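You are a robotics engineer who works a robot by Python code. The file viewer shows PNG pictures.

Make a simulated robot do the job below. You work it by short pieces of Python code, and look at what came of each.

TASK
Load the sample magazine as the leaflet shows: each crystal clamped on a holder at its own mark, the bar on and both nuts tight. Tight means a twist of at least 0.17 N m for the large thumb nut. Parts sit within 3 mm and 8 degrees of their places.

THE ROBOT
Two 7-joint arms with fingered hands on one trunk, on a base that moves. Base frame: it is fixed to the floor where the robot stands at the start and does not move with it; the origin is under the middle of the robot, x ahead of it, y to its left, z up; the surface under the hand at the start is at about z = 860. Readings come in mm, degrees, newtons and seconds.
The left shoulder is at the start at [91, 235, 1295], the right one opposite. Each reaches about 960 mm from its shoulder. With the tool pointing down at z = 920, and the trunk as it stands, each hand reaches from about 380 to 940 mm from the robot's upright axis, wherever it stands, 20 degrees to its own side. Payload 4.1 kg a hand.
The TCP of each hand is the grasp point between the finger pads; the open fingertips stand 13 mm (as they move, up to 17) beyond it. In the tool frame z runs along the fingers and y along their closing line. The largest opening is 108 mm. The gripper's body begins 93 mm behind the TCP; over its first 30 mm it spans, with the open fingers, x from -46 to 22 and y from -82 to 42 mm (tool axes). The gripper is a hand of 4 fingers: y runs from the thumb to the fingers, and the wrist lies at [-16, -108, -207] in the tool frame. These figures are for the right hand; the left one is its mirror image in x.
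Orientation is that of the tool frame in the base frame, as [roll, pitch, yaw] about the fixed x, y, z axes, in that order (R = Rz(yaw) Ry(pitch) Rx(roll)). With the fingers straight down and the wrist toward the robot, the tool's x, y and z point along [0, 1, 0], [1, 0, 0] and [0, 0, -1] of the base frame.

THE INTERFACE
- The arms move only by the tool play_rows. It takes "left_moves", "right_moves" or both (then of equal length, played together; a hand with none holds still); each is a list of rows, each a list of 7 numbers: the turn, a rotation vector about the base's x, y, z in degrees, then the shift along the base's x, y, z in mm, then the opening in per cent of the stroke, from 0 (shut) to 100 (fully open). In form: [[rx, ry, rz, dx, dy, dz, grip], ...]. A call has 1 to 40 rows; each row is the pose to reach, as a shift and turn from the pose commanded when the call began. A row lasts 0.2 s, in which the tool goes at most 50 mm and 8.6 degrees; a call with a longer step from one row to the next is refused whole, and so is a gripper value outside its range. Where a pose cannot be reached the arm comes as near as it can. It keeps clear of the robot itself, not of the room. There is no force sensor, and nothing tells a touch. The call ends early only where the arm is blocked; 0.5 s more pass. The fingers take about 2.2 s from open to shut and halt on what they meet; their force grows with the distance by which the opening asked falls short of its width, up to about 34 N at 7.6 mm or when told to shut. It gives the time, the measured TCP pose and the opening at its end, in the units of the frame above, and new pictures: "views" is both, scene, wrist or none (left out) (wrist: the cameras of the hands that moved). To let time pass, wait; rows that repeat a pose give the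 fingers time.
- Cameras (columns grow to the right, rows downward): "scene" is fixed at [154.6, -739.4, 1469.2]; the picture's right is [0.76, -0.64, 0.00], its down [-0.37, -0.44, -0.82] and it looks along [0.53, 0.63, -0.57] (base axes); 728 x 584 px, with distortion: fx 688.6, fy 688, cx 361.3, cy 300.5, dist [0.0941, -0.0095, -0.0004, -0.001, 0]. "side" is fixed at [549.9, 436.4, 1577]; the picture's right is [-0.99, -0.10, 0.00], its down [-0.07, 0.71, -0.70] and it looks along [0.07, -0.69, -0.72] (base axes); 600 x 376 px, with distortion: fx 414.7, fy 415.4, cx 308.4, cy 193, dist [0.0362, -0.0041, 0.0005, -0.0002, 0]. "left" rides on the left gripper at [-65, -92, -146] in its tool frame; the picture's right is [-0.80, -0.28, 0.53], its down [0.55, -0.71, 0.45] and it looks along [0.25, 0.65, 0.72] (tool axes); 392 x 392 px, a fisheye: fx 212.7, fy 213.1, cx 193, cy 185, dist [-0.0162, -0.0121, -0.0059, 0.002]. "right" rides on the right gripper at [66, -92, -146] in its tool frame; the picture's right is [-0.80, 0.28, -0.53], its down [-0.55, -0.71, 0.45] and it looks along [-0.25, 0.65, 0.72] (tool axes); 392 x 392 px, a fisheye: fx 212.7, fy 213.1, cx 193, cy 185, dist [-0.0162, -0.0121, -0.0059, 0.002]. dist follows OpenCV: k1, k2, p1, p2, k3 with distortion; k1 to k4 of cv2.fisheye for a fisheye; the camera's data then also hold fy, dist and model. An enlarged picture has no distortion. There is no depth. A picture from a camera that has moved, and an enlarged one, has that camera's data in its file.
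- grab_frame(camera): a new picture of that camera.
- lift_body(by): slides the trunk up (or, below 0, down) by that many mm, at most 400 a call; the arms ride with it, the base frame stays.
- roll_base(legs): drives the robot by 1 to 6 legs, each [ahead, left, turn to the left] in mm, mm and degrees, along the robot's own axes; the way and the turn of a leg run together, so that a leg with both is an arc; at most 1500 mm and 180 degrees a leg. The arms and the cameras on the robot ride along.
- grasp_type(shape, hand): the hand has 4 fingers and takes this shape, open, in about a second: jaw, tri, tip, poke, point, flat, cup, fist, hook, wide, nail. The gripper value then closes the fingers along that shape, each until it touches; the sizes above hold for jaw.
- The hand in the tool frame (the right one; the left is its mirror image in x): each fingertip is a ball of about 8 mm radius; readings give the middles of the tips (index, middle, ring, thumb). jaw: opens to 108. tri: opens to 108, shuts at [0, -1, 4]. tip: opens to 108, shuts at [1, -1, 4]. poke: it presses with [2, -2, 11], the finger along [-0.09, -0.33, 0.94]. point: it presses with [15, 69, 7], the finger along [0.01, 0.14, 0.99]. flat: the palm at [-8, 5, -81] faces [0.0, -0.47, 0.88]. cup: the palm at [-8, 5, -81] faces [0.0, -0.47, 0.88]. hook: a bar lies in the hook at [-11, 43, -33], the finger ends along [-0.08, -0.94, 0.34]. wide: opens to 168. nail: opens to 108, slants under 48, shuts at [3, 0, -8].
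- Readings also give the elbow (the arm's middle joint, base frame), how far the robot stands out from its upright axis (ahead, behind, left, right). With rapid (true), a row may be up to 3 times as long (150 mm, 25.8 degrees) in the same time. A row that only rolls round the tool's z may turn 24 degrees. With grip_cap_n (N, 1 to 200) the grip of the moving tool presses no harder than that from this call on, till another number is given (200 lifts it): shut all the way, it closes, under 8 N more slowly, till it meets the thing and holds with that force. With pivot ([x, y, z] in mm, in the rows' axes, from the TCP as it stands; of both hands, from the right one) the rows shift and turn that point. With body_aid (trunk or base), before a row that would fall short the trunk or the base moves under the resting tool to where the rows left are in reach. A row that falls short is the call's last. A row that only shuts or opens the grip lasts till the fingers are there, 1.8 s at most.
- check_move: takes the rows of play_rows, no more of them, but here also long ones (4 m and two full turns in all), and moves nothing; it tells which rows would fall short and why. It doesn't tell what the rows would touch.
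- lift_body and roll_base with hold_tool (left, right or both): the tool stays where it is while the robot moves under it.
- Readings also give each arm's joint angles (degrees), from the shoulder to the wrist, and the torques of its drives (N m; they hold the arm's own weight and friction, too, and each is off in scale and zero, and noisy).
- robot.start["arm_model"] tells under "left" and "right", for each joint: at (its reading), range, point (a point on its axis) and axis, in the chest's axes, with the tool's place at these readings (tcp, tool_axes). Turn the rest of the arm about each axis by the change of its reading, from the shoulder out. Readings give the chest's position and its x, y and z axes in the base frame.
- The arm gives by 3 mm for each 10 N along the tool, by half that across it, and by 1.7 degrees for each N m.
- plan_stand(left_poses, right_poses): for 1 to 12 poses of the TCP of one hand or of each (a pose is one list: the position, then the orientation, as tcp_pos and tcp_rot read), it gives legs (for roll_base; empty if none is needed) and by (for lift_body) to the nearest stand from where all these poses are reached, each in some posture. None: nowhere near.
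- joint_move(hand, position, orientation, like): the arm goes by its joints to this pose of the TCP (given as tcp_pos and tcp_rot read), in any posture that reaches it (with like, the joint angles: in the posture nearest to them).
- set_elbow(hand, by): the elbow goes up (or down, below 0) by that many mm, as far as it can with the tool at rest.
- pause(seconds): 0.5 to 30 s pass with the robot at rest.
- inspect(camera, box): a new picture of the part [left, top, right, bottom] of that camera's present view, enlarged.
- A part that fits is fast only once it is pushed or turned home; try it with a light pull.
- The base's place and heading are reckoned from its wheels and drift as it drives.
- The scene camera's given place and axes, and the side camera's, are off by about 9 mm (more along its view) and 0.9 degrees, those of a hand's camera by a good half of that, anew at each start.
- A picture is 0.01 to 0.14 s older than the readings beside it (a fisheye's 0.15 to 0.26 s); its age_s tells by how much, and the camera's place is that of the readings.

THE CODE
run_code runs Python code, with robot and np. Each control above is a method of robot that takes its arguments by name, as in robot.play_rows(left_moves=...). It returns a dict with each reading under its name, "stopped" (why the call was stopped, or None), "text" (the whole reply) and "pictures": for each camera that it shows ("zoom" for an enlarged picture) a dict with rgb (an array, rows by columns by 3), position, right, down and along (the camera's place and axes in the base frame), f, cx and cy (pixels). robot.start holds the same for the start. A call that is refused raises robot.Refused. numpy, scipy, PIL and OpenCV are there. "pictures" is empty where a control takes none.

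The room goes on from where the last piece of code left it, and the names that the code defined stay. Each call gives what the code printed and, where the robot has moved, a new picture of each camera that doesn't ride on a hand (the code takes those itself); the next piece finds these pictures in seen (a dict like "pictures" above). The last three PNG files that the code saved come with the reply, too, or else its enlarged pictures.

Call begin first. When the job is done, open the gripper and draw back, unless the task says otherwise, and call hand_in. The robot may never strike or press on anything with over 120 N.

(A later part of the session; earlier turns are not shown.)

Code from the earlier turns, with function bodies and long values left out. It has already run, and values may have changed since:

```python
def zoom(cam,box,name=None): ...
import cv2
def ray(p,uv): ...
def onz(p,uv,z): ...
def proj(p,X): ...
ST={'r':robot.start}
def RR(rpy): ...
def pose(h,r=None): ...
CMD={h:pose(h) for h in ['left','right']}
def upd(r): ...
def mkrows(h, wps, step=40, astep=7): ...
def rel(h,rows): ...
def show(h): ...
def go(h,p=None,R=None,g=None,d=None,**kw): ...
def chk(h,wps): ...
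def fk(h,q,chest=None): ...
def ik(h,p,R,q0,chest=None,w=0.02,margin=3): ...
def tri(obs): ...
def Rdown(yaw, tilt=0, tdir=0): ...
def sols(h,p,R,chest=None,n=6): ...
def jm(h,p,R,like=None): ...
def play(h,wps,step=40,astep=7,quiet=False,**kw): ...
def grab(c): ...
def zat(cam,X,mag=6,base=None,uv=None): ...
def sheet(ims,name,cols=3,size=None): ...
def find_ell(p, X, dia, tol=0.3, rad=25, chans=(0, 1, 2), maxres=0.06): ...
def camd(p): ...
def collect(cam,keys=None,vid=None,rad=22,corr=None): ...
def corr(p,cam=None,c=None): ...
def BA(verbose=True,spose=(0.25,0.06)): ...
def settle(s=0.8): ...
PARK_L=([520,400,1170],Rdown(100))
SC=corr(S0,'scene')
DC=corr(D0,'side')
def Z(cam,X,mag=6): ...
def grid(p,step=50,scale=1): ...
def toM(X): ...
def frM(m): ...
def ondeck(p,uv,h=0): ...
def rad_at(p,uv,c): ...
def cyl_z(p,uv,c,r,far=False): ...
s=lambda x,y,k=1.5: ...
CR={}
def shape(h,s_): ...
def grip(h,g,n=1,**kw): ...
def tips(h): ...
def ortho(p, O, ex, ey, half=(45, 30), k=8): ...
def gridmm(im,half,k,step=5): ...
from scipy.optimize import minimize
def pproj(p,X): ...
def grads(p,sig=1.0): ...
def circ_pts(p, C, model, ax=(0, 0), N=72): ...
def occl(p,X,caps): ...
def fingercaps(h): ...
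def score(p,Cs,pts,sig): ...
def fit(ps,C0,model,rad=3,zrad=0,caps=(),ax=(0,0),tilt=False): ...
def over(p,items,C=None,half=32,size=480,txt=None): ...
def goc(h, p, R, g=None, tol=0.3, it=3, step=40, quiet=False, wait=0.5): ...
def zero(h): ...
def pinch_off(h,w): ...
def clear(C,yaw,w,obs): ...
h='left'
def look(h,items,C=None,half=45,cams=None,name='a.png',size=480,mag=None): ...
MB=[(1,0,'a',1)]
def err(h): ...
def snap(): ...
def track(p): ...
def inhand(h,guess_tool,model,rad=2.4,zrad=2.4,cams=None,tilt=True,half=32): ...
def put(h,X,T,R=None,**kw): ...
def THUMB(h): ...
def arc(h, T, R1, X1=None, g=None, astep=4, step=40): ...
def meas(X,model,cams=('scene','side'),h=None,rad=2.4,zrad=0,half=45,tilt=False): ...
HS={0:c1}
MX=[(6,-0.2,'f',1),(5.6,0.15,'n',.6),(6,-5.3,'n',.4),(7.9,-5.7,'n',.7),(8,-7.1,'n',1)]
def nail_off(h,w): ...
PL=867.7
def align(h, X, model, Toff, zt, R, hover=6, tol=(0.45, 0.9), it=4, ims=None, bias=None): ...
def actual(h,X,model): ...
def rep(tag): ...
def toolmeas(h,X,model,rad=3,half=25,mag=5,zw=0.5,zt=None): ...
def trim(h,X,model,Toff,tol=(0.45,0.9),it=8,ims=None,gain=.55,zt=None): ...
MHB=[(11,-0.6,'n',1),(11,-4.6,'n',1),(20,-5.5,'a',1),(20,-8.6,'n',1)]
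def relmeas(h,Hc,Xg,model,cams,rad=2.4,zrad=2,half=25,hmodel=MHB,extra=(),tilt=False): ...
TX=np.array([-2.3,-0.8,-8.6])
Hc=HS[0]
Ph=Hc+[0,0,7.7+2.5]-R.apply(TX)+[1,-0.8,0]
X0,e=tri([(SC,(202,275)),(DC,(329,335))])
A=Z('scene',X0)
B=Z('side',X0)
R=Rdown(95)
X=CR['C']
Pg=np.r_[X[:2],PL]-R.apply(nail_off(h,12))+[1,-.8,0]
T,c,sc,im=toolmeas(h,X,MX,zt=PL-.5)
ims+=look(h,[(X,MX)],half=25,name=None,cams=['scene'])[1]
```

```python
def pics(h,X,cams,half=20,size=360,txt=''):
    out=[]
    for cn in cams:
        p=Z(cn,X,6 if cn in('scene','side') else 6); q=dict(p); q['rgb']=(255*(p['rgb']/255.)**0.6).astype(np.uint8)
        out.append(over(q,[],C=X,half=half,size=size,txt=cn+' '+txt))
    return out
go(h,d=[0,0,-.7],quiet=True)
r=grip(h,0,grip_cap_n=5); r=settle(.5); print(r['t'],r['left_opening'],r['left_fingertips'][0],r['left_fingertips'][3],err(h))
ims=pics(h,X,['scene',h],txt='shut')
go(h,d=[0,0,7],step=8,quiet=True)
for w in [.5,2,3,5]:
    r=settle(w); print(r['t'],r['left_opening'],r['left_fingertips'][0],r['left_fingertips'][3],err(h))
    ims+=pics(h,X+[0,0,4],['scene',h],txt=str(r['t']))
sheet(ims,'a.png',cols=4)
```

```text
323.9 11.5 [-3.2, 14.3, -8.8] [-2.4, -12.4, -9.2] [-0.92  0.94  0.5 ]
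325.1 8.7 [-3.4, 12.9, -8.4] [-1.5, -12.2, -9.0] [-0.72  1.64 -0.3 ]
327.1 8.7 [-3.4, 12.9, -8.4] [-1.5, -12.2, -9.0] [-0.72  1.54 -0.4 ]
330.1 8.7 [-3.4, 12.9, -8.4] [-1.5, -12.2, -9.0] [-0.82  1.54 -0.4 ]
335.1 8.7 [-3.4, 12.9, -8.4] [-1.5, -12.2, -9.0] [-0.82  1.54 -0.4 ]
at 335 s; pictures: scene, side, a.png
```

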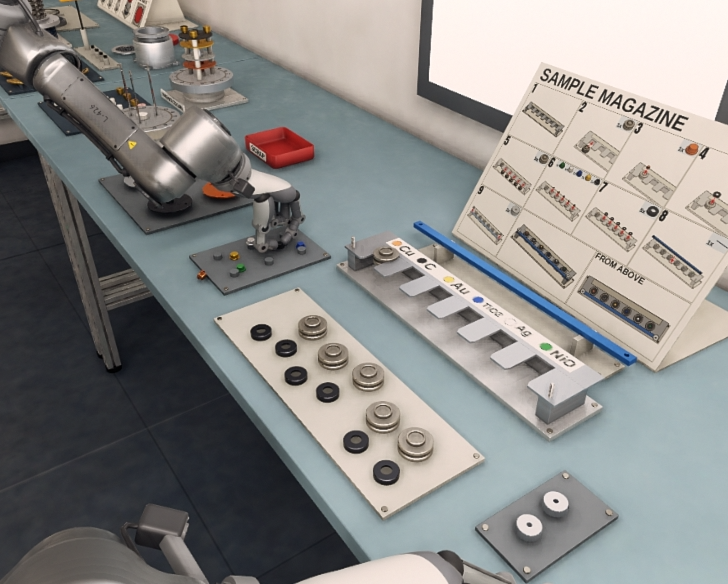

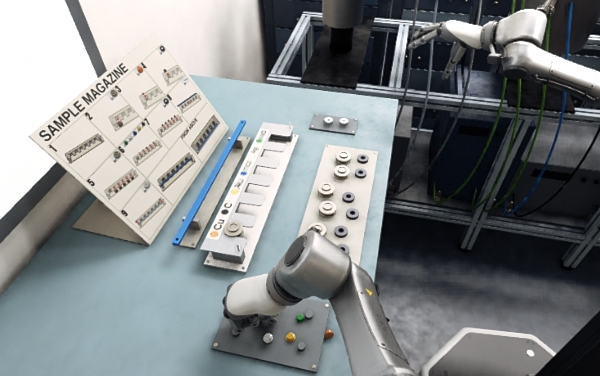

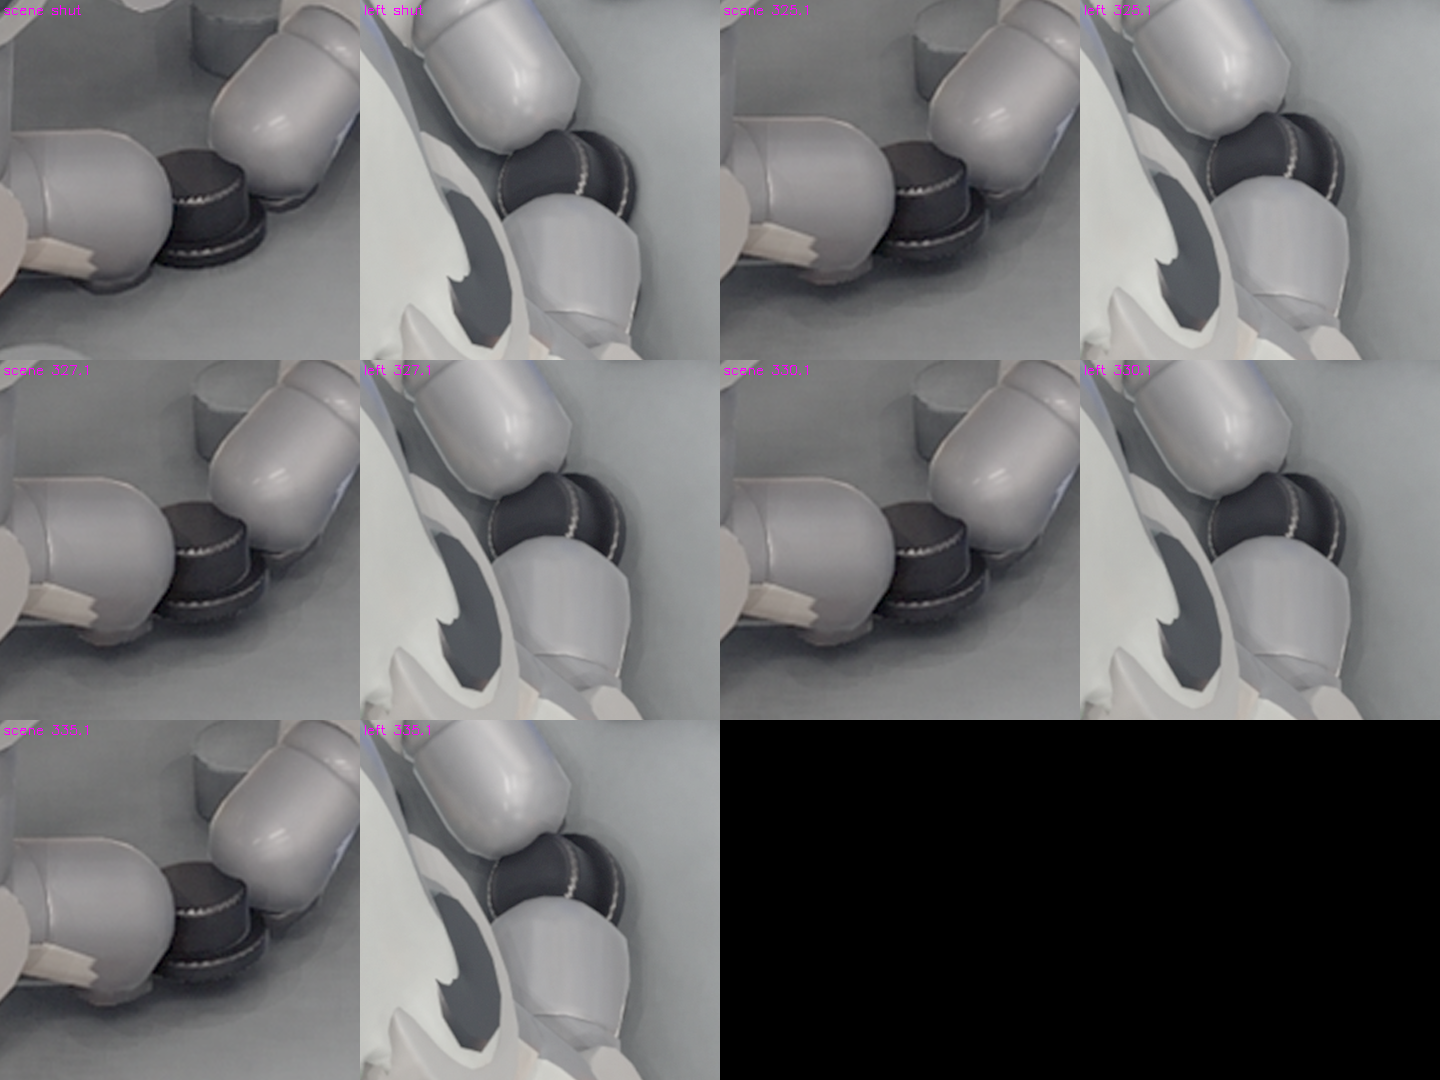

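```python
P0=CMD[h][0].copy(); ims=[]
w=[]
for i in range(4): w+=[(P0+[-10,0,0],R,0),(P0+[0,0,3],R,0),(P0+[-10,5,3],R,0),(P0,R,0)]
r=play(h,w,quiet=True); r=settle(.5); print(r['t'],r['left_opening'],r['left_fingertips'][0],r['left_fingertips'][3],err(h))
ims+=pics(h,X+[0,0,4],['scene',h],txt=str(r['t']))
r=settle(15); print(r['t'],r['left_opening'],r['left_fingertips'][0],r['left_fingertips'][3],err(h))
ims+=pics(h,X+[0,0,4],['scene',h],txt=str(r['t']))
sheet(ims,'a.png',cols=4)
```

```text
339.4 7.8 [-3.4, 12.9, -8.4] [-1.2, -12.1, -7.8] [-1.22  0.04 -0.8 ]
354.4 7.7 [-1.4, 13.3, -8.0] [-1.7, -11.4, -7.8] [-1.32  0.14 -0.8 ]
at 354 s; pictures: scene, side, a.png
```

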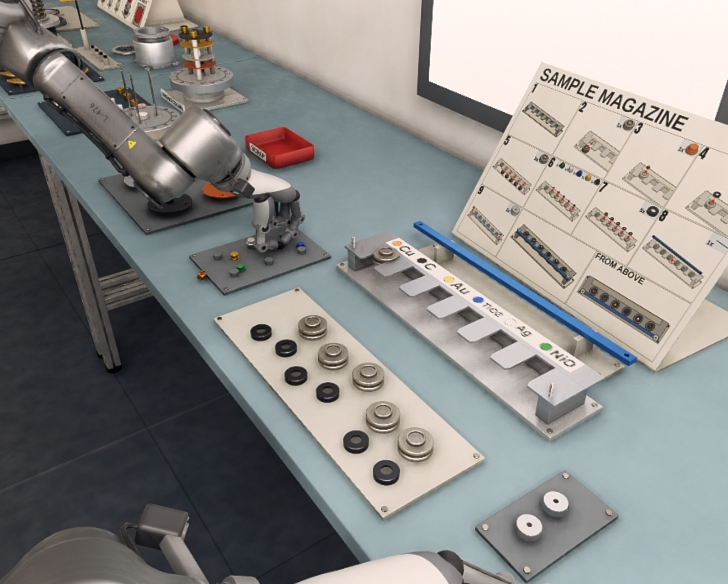

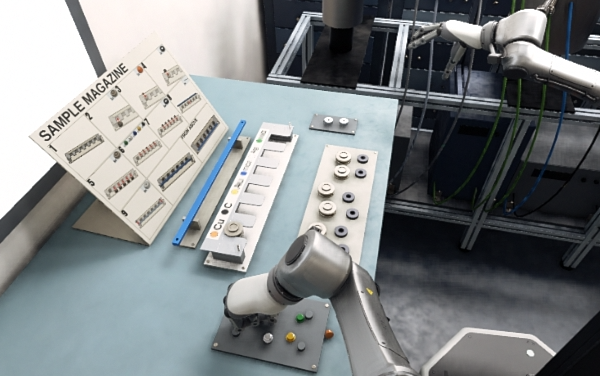

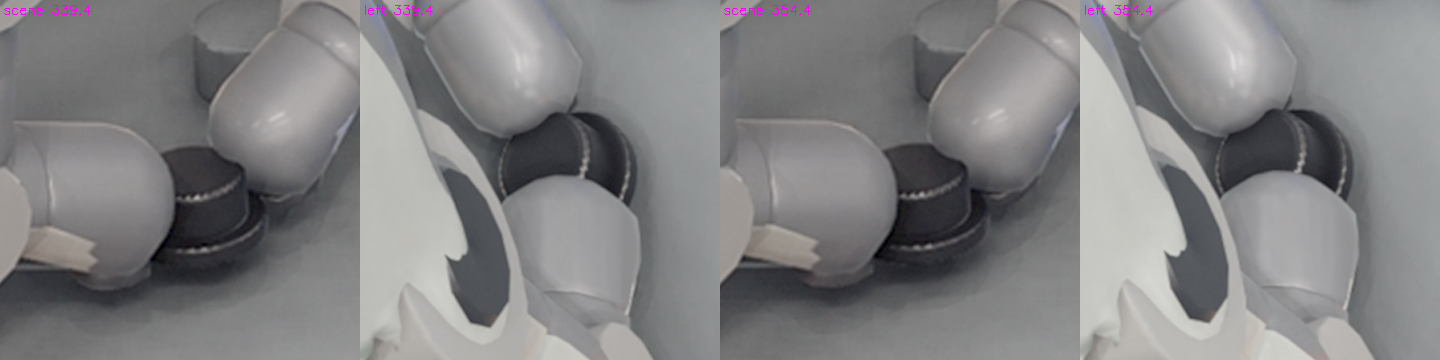

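```python
go(h,d=[0,0,-6],step=1.5,quiet=True); settle(.5)
c0,im0=meas(X,MX,cams=['scene'],h=h,rad=2.4,half=20); print(err(h))
r=grip(h,13); r=settle(.5); print(r['left_opening'])
c1,im1=meas(X,MX,cams=['scene'],h=h,rad=2.4,half=20)
r=grip(h,24); go(h,d=[0,0,15],step=5,quiet=True); go(h,d=[0,0,60],step=20,quiet=True); settle(.5)
c2,im2=meas(X,MX,cams=['scene'],rad=2.4,half=20); CR['C']=c2
sheet(im0+im1+im2,'a.png')
```

```text
seen at [694.69  90.63 875.12] mag [-108.82  317.48  -30.08] score 1.23 
[-0.32  0.64  0.  ]
17.6
seen at [694.29  90.5  875.12] mag [-109.2   317.31  -30.08] score 1.11 
seen at [694.24  90.18 875.12] mag [-109.22  316.98  -30.08] score 1.42
at 361 s; pictures: scene, side, a.png
```

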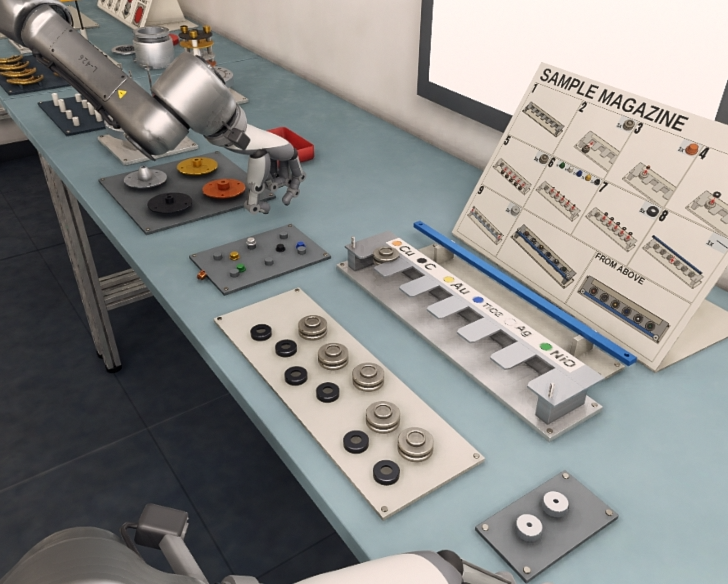

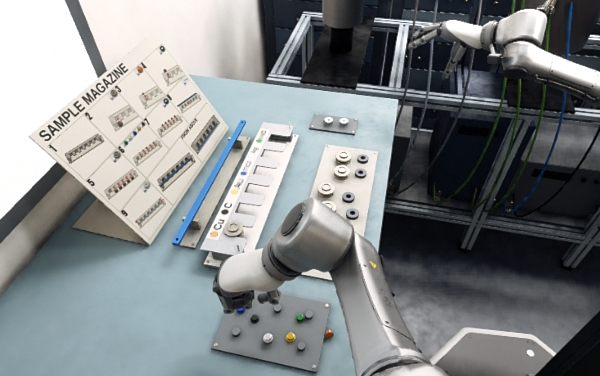

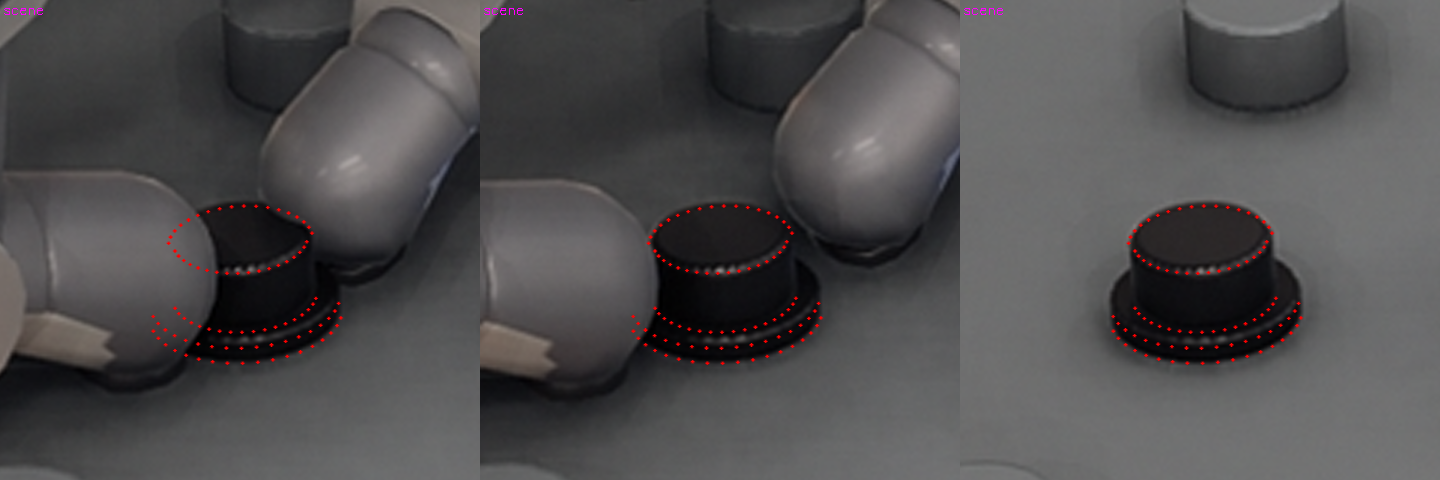

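```python
def circ_pts(p,C,model,ax=(0,0),N=72):
    a=np.array([ax[0],ax[1],1.]) if len(ax)==2 else np.array(ax,float); a=a/np.linalg.norm(a)
    w=p['position']-C; w=w-a*(w@a); w/=np.linalg.norm(w); t=np.cross(a,w)
    Xs=[];Ts=[];Ws=[]
    for r,h_,part,wt in model:
        if part=='a': th=np.linspace(-np.pi,np.pi,N,endpoint=False)
        elif part=='n': th=np.linspace(-1.35,1.35,N//2)
        elif part=='f': th=np.pi+np.linspace(-1.45,1.45,N//2)
        elif part=='ff': th=np.pi+np.linspace(-0.9,0.9,N//3)
        e=np.cos(th)[:,None]*w+np.sin(th)[:,None]*t; T=-np.sin(th)[:,None]*w+np.cos(th)[:,None]*t
        Xs.append(a*h_+r*e); Ts.append(T); Ws.append(np.full(len(th),wt))
    return np.concatenate(Xs),np.concatenate(Ts),np.concatenate(Ws)
def axv(az,el): az,el=np.radians([az,el]); return np.array([np.cos(el)*np.cos(az),np.cos(el)*np.sin(az),np.sin(el)])
MXfull=[(6,-0.2,'a',1),(6,-5.3,'a',1),(8,-5.7,'a',1),(8,-7.3,'a',1)]
def orange(p):
    hsv=cv2.cvtColor(p['rgb'],cv2.COLOR_RGB2HSV); m=((hsv[...,0]<22)|(hsv[...,0]>170))&(hsv[...,1]>110)
    m=cv2.morphologyEx(m.astype(np.uint8),cv2.MORPH_CLOSE,np.ones((3,3)))
    from scipy.ndimage import binary_fill_holes
    return binary_fill_holes(m)
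def silh(p,C,a,k=4):
    m=np.zeros(p['rgb'].shape[:2],np.uint8)
    for r,h0,h1 in [(6,-0.1,-5.6),(8,-5.7,-7.4)]:
        X,_,_=circ_pts(p,C,[(r,h0,'a',1),(r,h1,'a',1)],a,N=48)
        cv2.fillConvexPoly(m,cv2.convexHull((pproj(p,C+X)*16).astype(np.int32)),255,cv2.LINE_AA,4)
    return m/255.
def fitlying(X0,cams=('scene','side'),az0=None,show_=True):
    ps=[Z(c,X0) for c in cams]; ms=[]
    for p in ps:
        m=orange(p); u=pproj(p,X0); yy,xx=np.mgrid[:m.shape[0],:m.shape[1]]; m&=np.hypot(xx-u[0],yy-u[1])<25*p['f']/np.linalg.norm(X0-p['position']); ms.append(m.astype(float))
    X0=tri([(p,np.array(np.nonzero(m)).mean(1)[::-1]) for p,m in zip(ps,ms)])[0]
    f=lambda x:sum(((silh(p,x[:3]+3.9*axv(*x[3:]),axv(*x[3:]))-m)**2).sum()/m.sum() for p,m in zip(ps,ms))
    st=[np.r_[X0,az,el] for az in (range(0,360,20) if az0 is None else [az0]) for el in (-19,)]+[np.r_[X0,0,89],np.r_[X0,0,-89]]
    x0=min(st,key=f)
    r=minimize(f,x0,method='Nelder-Mead',options=dict(initial_simplex=x0+np.r_[np.zeros((1,5)),np.diag([1,1,1,8,8])],xatol=.03,fatol=1e-4))
    a=axv(*r.x[3:]); print('middle',r.x[:3],'az,el',r.x[3:],'misfit %.3f'%r.fun)
    return r.x[:3],a,[over(p,[(r.x[:3]+3.9*a,MXfull,a)],C=r.x[:3],half=20) for p in ps]
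go(h,[720,150,1050],Rdown(70),quiet=True); settle(.5)
XL,aL,ims=fitlying(X0)
sheet(ims,'a.png')
# plate edge and table height
print(onz(B,[pproj(B,X0)+(np.array(q)-350)/700*2*25*B['f']/((X0-B['position'])@B['along']) for q in [(315,10),(170,690)]],PL))
```

```text
middle [560.14 108.26 866.12] az,el [ 45.08 -17.95] misfit 4.149
[[561.81  78.85 867.7 ]
 [567.76 130.67 867.7 ]]
at 363 s; pictures: scene, side, a.png
```

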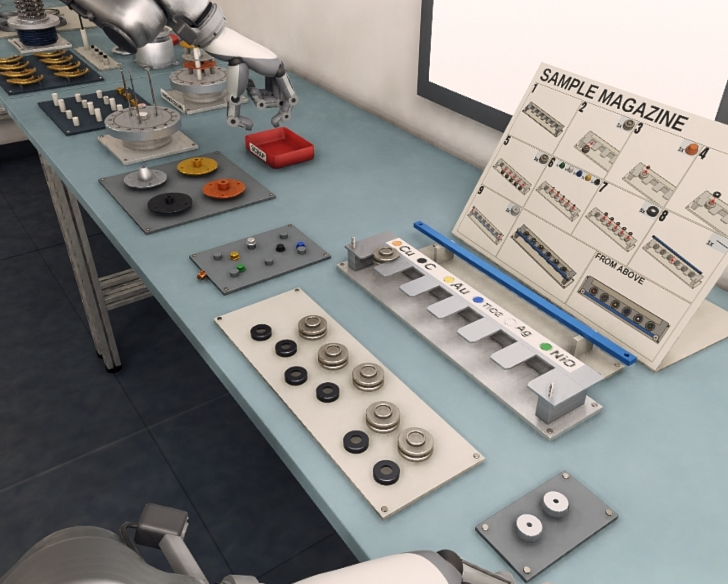

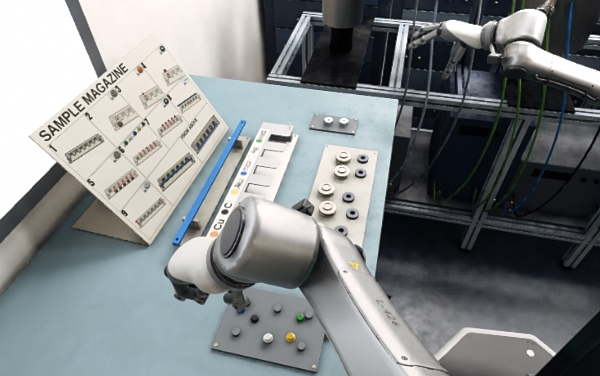

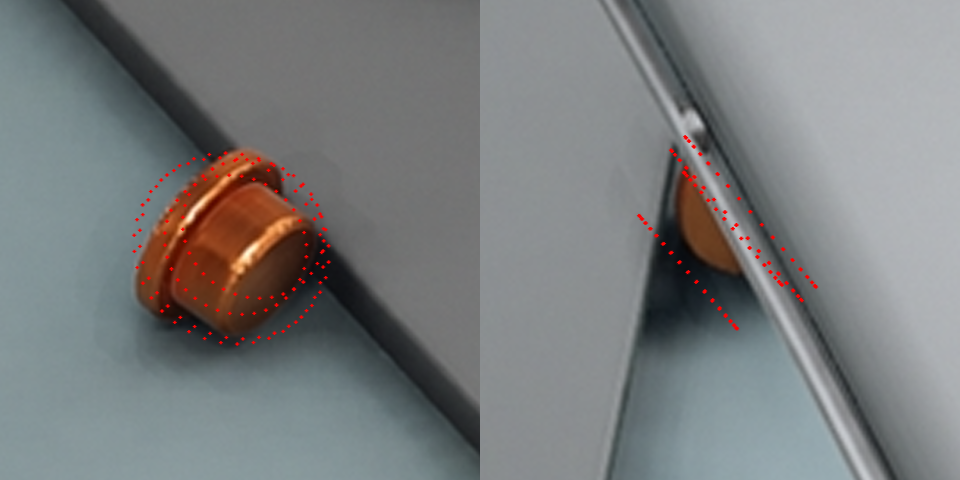

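```python
go(h,[600,330,1130],Rdown(70),quiet=True); settle(.5)
XL,aL,ims=fitlying(X0)
sheet(ims,'a.png')
for P_,R_ in [([557,105,872],Rdown(10)),([830,100,872],Rdown(10)),([830,100,872],Rdown(60,40,60)),([830,100,872],Rdown(60,40,240)),([800,100,872],Rdown(90,40,90)),([800,100,872],Rdown(90,40,270))]:
    q,e=ik('left',np.array(P_,float),R_,np.array(ST['r']['left_joint angles'])); print(P_,q,round(e,1),fk('left',q)[2][[3,5]].round().tolist())
```

```text
middle [557.22 103.53 868.82] az,el [292.82 -20.55] misfit 0.141
[557, 105, 872] [  74.18   53.63 -102.75  111.11   78.13  -20.92   -6.5 ] 0.0 [[401.0, 459.0, 1267.0], [554.0, 214.0, 1079.0]]
[830, 100, 872] [ 70.95  13.3  -44.49  20.99  90.88 -61.88 -73.43] 28.2 [[456.0, 221.0, 1185.0], [785.0, 207.0, 1084.0]]
[830, 100, 872] [ 64.67  15.75 -27.13  20.91  90.84 -56.44 -24.58] 29.7 [[446.0, 255.0, 1156.0], [766.0, 271.0, 1032.0]]
[830, 100, 872] [  76.34   20.58 -110.71   60.88   28.79  -49.55   59.22] 0.0 [[460.0, 260.0, 1200.0], [676.0, 50.0, 1041.0]]
[800, 100, 872] [ 58.32  37.14 -77.79  68.34  63.84 -15.58  66.99] 0.0 [[406.0, 391.0, 1143.0], [692.0, 245.0, 1020.0]]
[800, 100, 872] [  79.59    7.48 -116.42   47.35   53.04  -68.4    68.76] 0.0 [[454.0, 172.0, 1196.0], [692.0, -21.0, 1041.0]]
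at 365 s; pictures: scene, side, a.png
```

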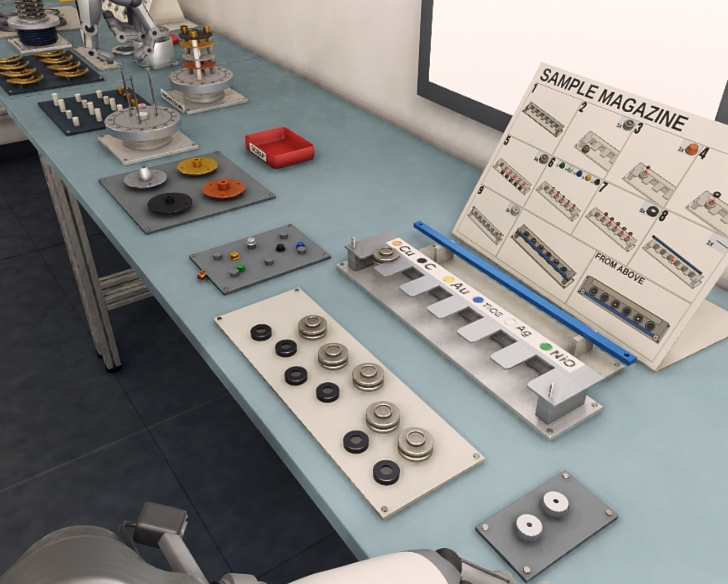

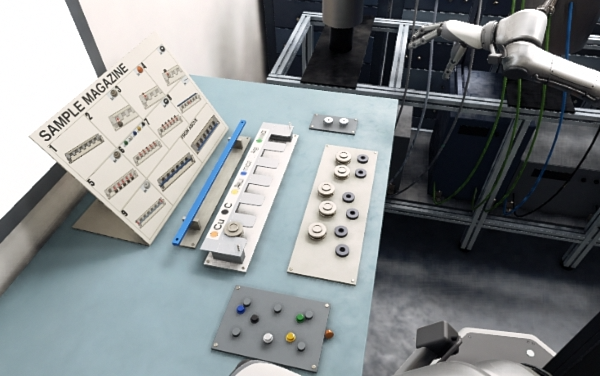

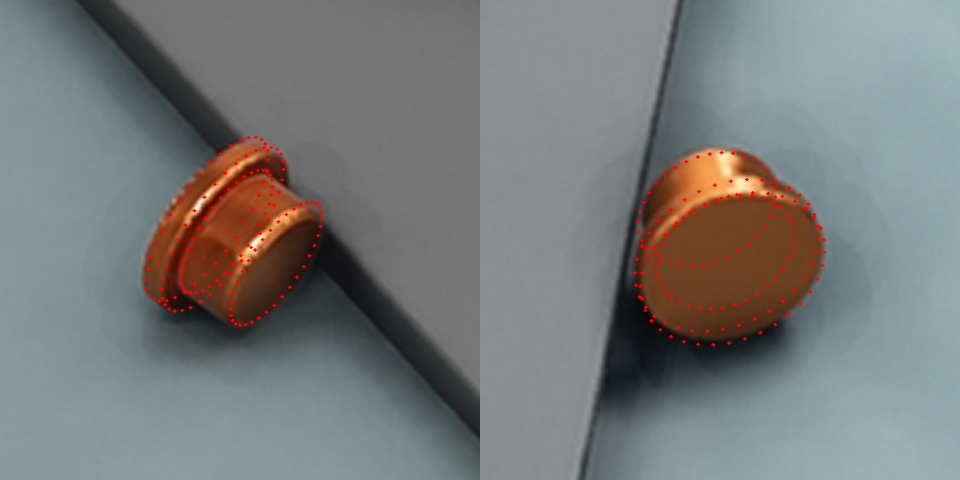

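```python
TZ=861.9
shape(h,'tip'); grip(h,25)
R=Rdown(-4); ed=np.array([0.115,1,0]); ed/=np.linalg.norm(ed); en=np.array([-ed[1],ed[0],0]); E0=np.array([561.81,78.85,0])
print('dist from edge',(XL-E0)@en)
Xp=XL+en*(8.6-(XL-E0)@en); Xp[2]=TZ+8.9
Pg=Xp-R.apply(pinch_off(h,10))
print(chk(h,[([560,150,1050],Rdown(30)),(Pg+[0,0,80],R),(Pg,R)]).split('\n')[0])
go(h,[560,150,1050],Rdown(30),quiet=True); go(h,Pg+[0,0,60],R,quiet=True); go(h,Pg+[0,0,14],step=8,quiet=True)
def toolsil(h,X,a,zt=None):
    r=settle(.5); P,Q=pose(h); p=Z(h,X,5); zt=(P[2]+CMD[h][0][2])/2 if zt is None else zt
    X2=X+[0,0,P[2]-zt]; m=orange(p).astype(float)
    f=lambda x:((silh(p,X2+[x[0],x[1],0]+3.9*a,a)-m)**2).sum()/m.sum()
    s_=minimize(f,[0,0],method='Nelder-Mead',options=dict(initial_simplex=[[0,0],[1.5,0],[0,1.5]],xatol=.02,fatol=1e-4)); c=X2+[s_.x[0],s_.x[1],0]
    act=X-(c-P)
    print('actual-cmd',act-CMD[h][0],'read',err(h),'misfit %.2f'%s_.fun)
    return act,over(p,[(c+3.9*a,MXfull,a)],C=c,half=30)
act,im=toolsil(h,XL,aL)
sheet([im]+pics(h,XL+[0,0,5],['scene','side'],half=35,size=480),'a.png'); print(ST['r']['left_joint angles'])
```

```text
dist from edge 7.380339255723721
every row is in reach
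actual-cmd [-1.33  1.15  0.4 ] read [-2.01  0.68  0.8 ] misfit 0.17
[75.3, 53.3, -96.4, 107.9, 105.4, -30.6, -40.6]
at 373 s; pictures: scene, side, a.png
```

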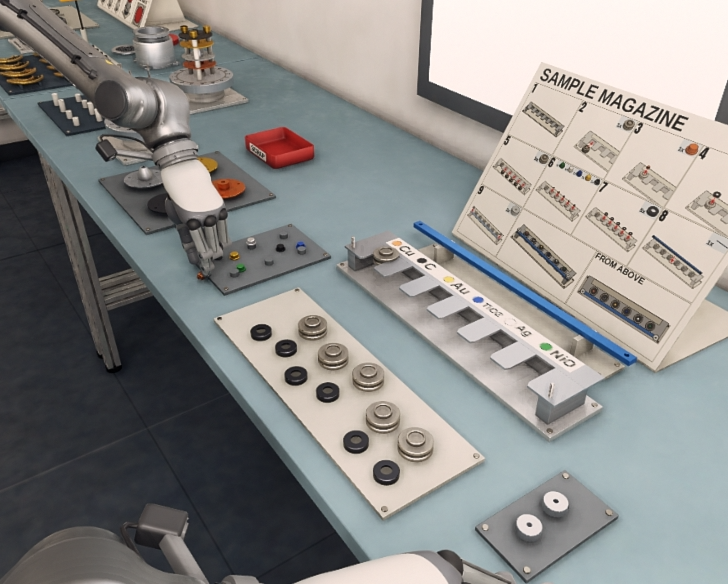

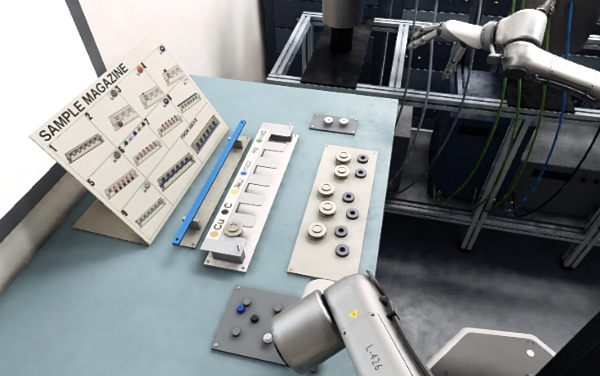

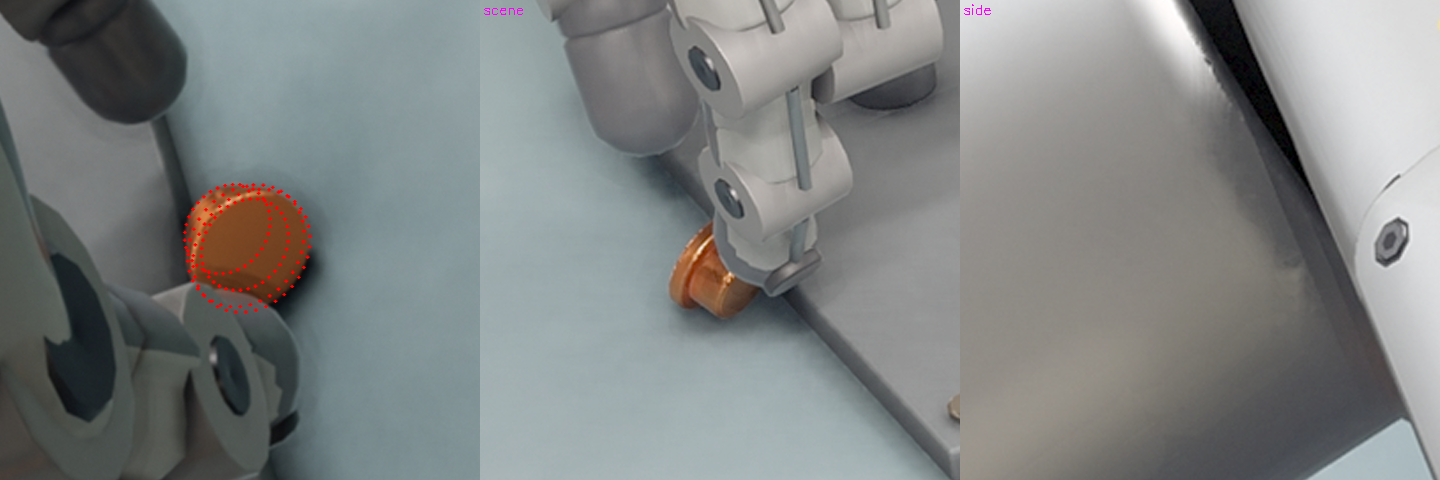

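```python
Pg2=Pg+[0.8,-0.8,0]
go(h,Pg2,step=2.5,quiet=True)
act,im=toolsil(h,XL,aL); ims=[im]+pics(h,XL+[0,0,2],['scene'],half=30,size=480)
r=grip(h,0,grip_cap_n=3); r=settle(.8); print(r['left_opening'],r['left_fingertips'][0],r['left_fingertips'][3],err(h))
ims+=pics(h,XL+[0,0,2],[h,'scene'],half=30,size=480)
sheet(ims,'a.png',cols=2)
```

```text
actual-cmd [-1.44  3.3   0.25] read [-1.61  1.78  0.5 ] misfit 0.03
3.0 [-1.6, 10.5, 5.2] [-1.3, -11.1, 3.4] [-1.41  1.78  0.7 ]
at 377 s; pictures: scene, side, a.png
```

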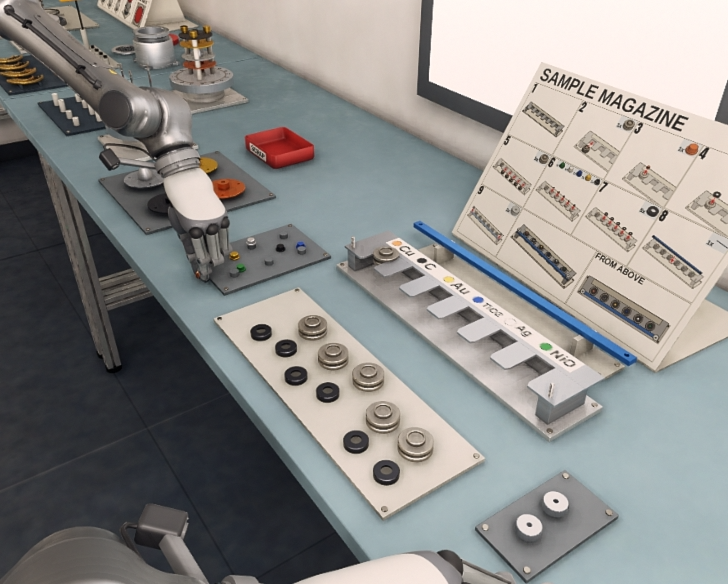

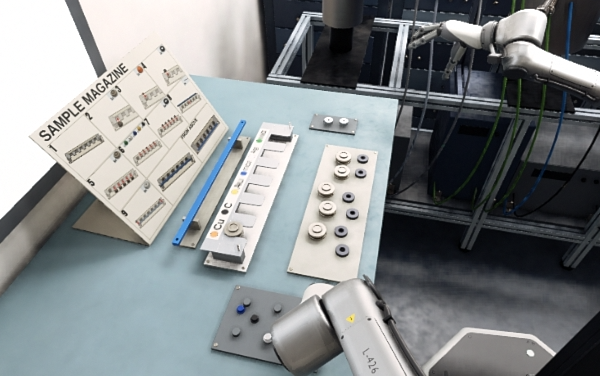

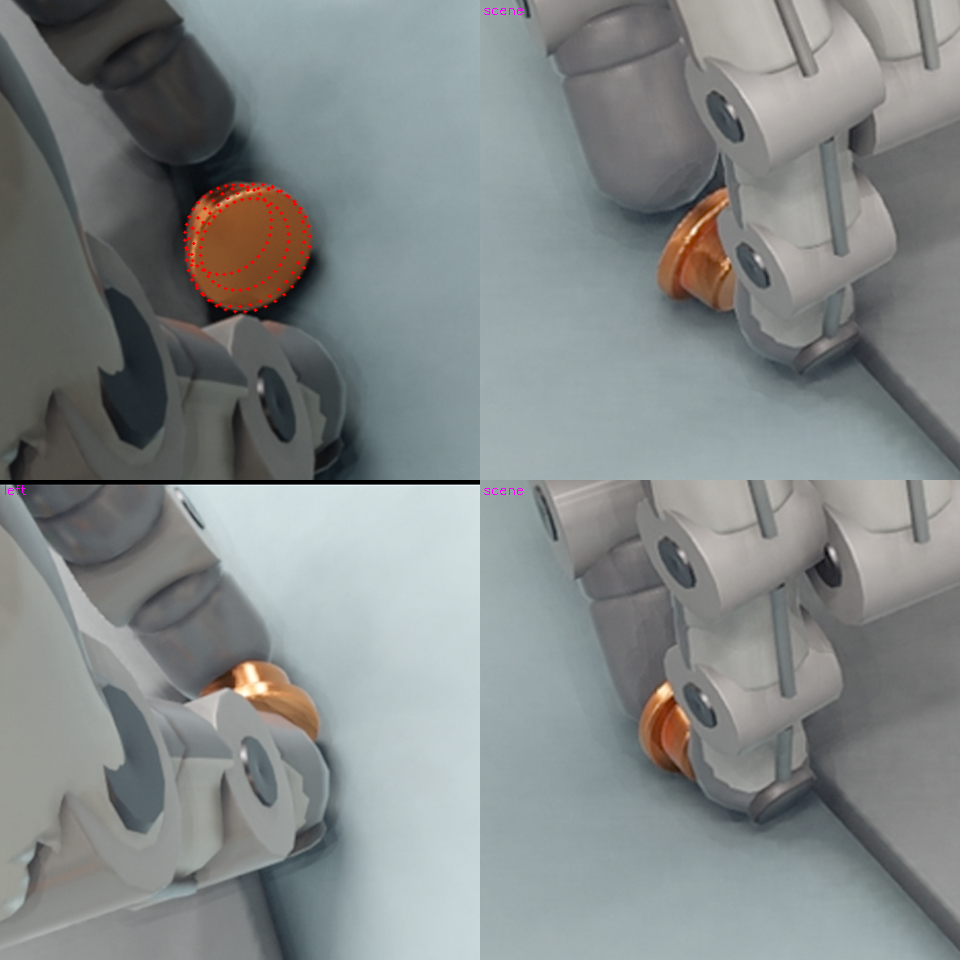

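```python
go(h,d=[-5,0,5],step=2.5,quiet=True); r=settle(.6); print(r['left_opening'],r['left_fingertips'][0],r['left_fingertips'][3],err(h))
Xv=XL+[-6,0,6]
ims=pics(h,Xv,[h,'scene'],half=22,size=480)
r=settle(5); print(r['left_opening'],r['left_fingertips'][0],r['left_fingertips'][3],err(h))
ims+=pics(h,Xv,[h,'scene'],half=22,size=480)
sheet(ims,'a.png',cols=2)
```

```text
5.5 [-1.7, 9.1, 4.6] [-1.0, -10.9, 4.5] [-1.41  2.08 -0.4 ]
6.2 [-1.5, 10.2, 3.9] [-1.8, -10.6, 3.4] [-1.41  2.08 -0.4 ]
at 384 s; pictures: scene, side, a.png
```

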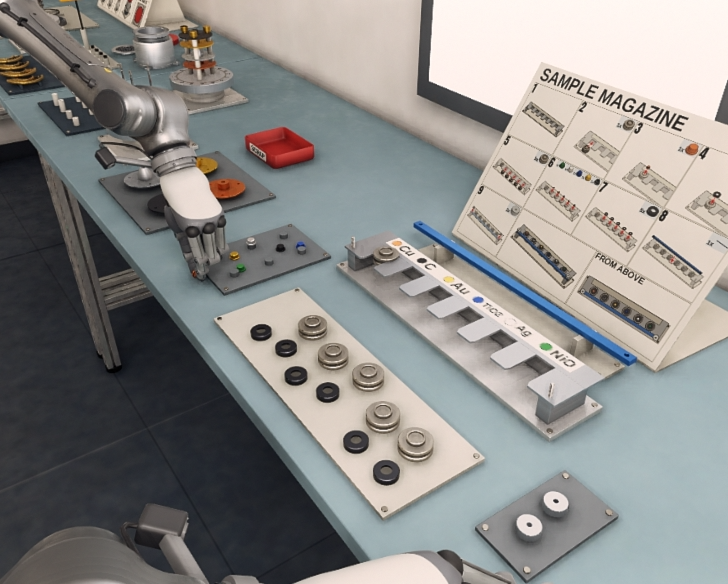

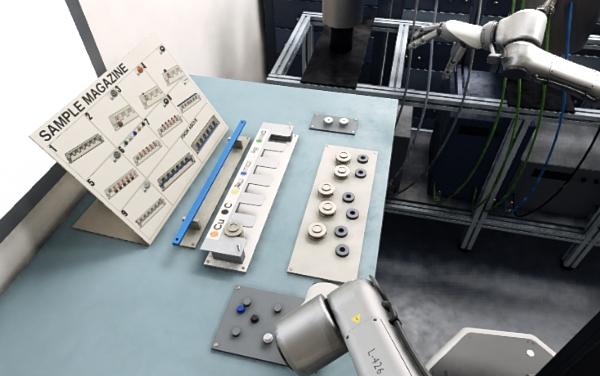

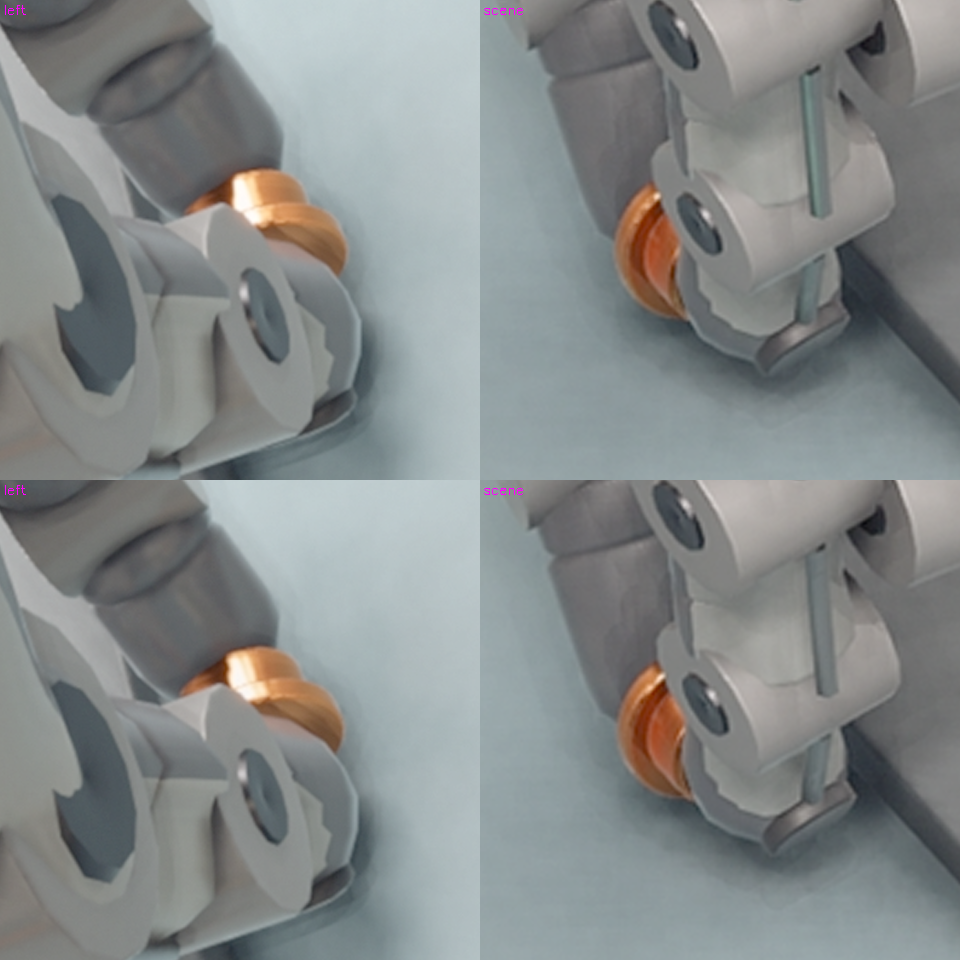

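```python
qc=np.array(ST['r']['left_joint angles'])
for P_ in [[795,110,873],[680,-5,873],[620,182,873]]:
  for yw in [0,20,35]:
    out=[]
    q=qc
    for R_ in [Rdown(yw),Rdown(yw+90,38,yw-90),Rdown(yw+90),Rdown(yw+90,42,yw+90)]:
        q,e=ik('left',np.array(P_,float),R_,q); out.append((q.round().astype(int).tolist(),round(e,1)))
    print(P_,yw,out)
print(onz(SC,[(224,294),(331,256),(299,225),(190,257)],PL)); print(onz(SC,[(145,232),(275,196),(99,180),(215,150)],PL)); print(onz(SC,[(297,287),(214,318),(336,265)],PL))
```

```text
[795, 110, 873] 0 [([71, 14, -43, 21, 91, -71, -83], np.float64(17.2)), ([59, 5, -63, 43, 5, -78, 46], np.float64(0.0)), ([49, 17, -44, 66, 19, -66, 47], np.float64(0.0)), ([40, 20, -24, 67, 53, -46, 32], np.float64(0.0))]
[795, 110, 873] 20 [([72, 24, -74, 38, 115, -51, -57], np.float64(0.1)), ([79, -6, -138, 21, 88, -69, 67], np.float64(9.1)), ([77, -5, -144, 5, 124, -52, 57], np.float64(49.1)), ([71, 12, -96, 5, 161, -35, -2], np.float64(79.9))]
[795, 110, 873] 35 [([74, 31, -89, 56, 110, -33, -27], np.float64(0.0)), ([80, -5, -133, 21, 89, -75, 75], np.float64(34.2)), ([76, -7, -144, 5, 117, -59, 76], np.float64(37.2)), ([72, 6, -127, 5, 161, -27, 37], np.float64(103.4))]
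[680, -5, 873] 0 [([74, 29, -85, 71, 113, -43, -49], np.float64(0.0)), ([75, 7, -101, 70, 40, -92, 79], np.float64(0.0)), ([65, 27, -86, 90, 29, -70, 93], np.float64(0.0)), ([43, 34, -67, 91, 21, -32, 97], np.float64(0.0))]
[680, -5, 873] 20 [([78, 33, -99, 83, 91, -24, -6], np.float64(0.0)), ([88, -5, -122, 52, 77, -86, 90], np.float64(0.0)), ([83, 22, -109, 89, 46, -70, 125], np.float64(0.0)), ([56, 36, -91, 93, -2, -47, 150], np.float64(0.0))]
[680, -5, 873] 35 [([64, 33, -81, 88, 58, -39, 22], np.float64(0.0)), ([81, -17, -126, 21, 87, -91, 82], np.float64(5.8)), ([55, 12, -68, 78, 20, -98, 106], np.float64(0.1)), ([35, 22, -62, 93, -9, -65, 128], np.float64(0.0))]
[620, 182, 873] 0 [([68, 54, -86, 91, 117, -42, -58], np.float64(0.0)), ([52, 33, -82, 101, 13, -103, 68], np.float64(0.0)), ([40, 47, -65, 112, 20, -72, 76], np.float64(0.0)), ([26, 54, -52, 106, 39, -27, 75], np.float64(0.0))]
[620, 182, 873] 20 [([74, 57, -101, 101, 97, -21, -21], np.float64(0.0)), ([78, 29, -110, 96, 51, -98, 102], np.float64(0.0)), ([68, 50, -101, 112, 28, -74, 119], np.float64(0.0)), ([34, 59, -73, 107, -7, -35, 137], np.float64(0.0))]
[620, 182, 873] 35 [([55, 59, -80, 106, 62, -33, 12], np.float64(0.0)), ([67, 26, -92, 86, 48, -112, 100], np.float64(0.0)), ([55, 44, -82, 109, 28, -92, 118], np.float64(0.0)), ([29, 53, -68, 111, -9, -55, 141], np.float64(0.0))]
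[[556.5   39.55 867.7 ]
 [744.44  20.46 867.7 ]
 [766.72 137.15 867.7 ]
 [570.97 165.18 867.7 ]]
[[554.21 285.61 867.7 ]
 [799.1  255.63 867.7 ]
 [581.26 526.21 867.7 ]
 [826.08 512.39 867.7 ]]
[[649.47 -16.03 867.7 ]
 [514.23  -2.93 867.7 ]
 [733.38  -6.04 867.7 ]]
at 384 s; pictures: none, as the robot has not moved
```

```python
z0=CMD[h][0][2]; R=Rdown(-8)
play(h,[([552,150,z0+1],R,0,12),([565,200,z0+1],R,0,12),([650,205,z0+1],R,0,14)]); r=settle(.5); print(r['left_opening'])
go(h,[650,205,TZ+8.6+2.8],step=1.5,quiet=True); settle(.5)
Xv=np.array([650,205,TZ+8]); ims=pics(h,Xv,[h,'scene'],half=25,size=480)
grip(h,10); grip(h,25); settle(1)
ims+=pics(h,Xv,[h,'scene'],half=25,size=480)
go(h,d=[0,0,20],step=5,quiet=True); go(h,d=[0,0,60],step=20,quiet=True); settle(1)
ims+=pics(h,Xv,[h,'scene'],half=35,size=480)
sheet(ims,'a.png',cols=2)
```

```text
left t 387.6 pos [650.3 206.3 879.7] rot [179.8, 0.3, -8.0] open 7.0 err [0.3 1.3 0.1] [-0.16  0.32  0.  ]
5.3
at 397 s; pictures: scene, side, a.png
```

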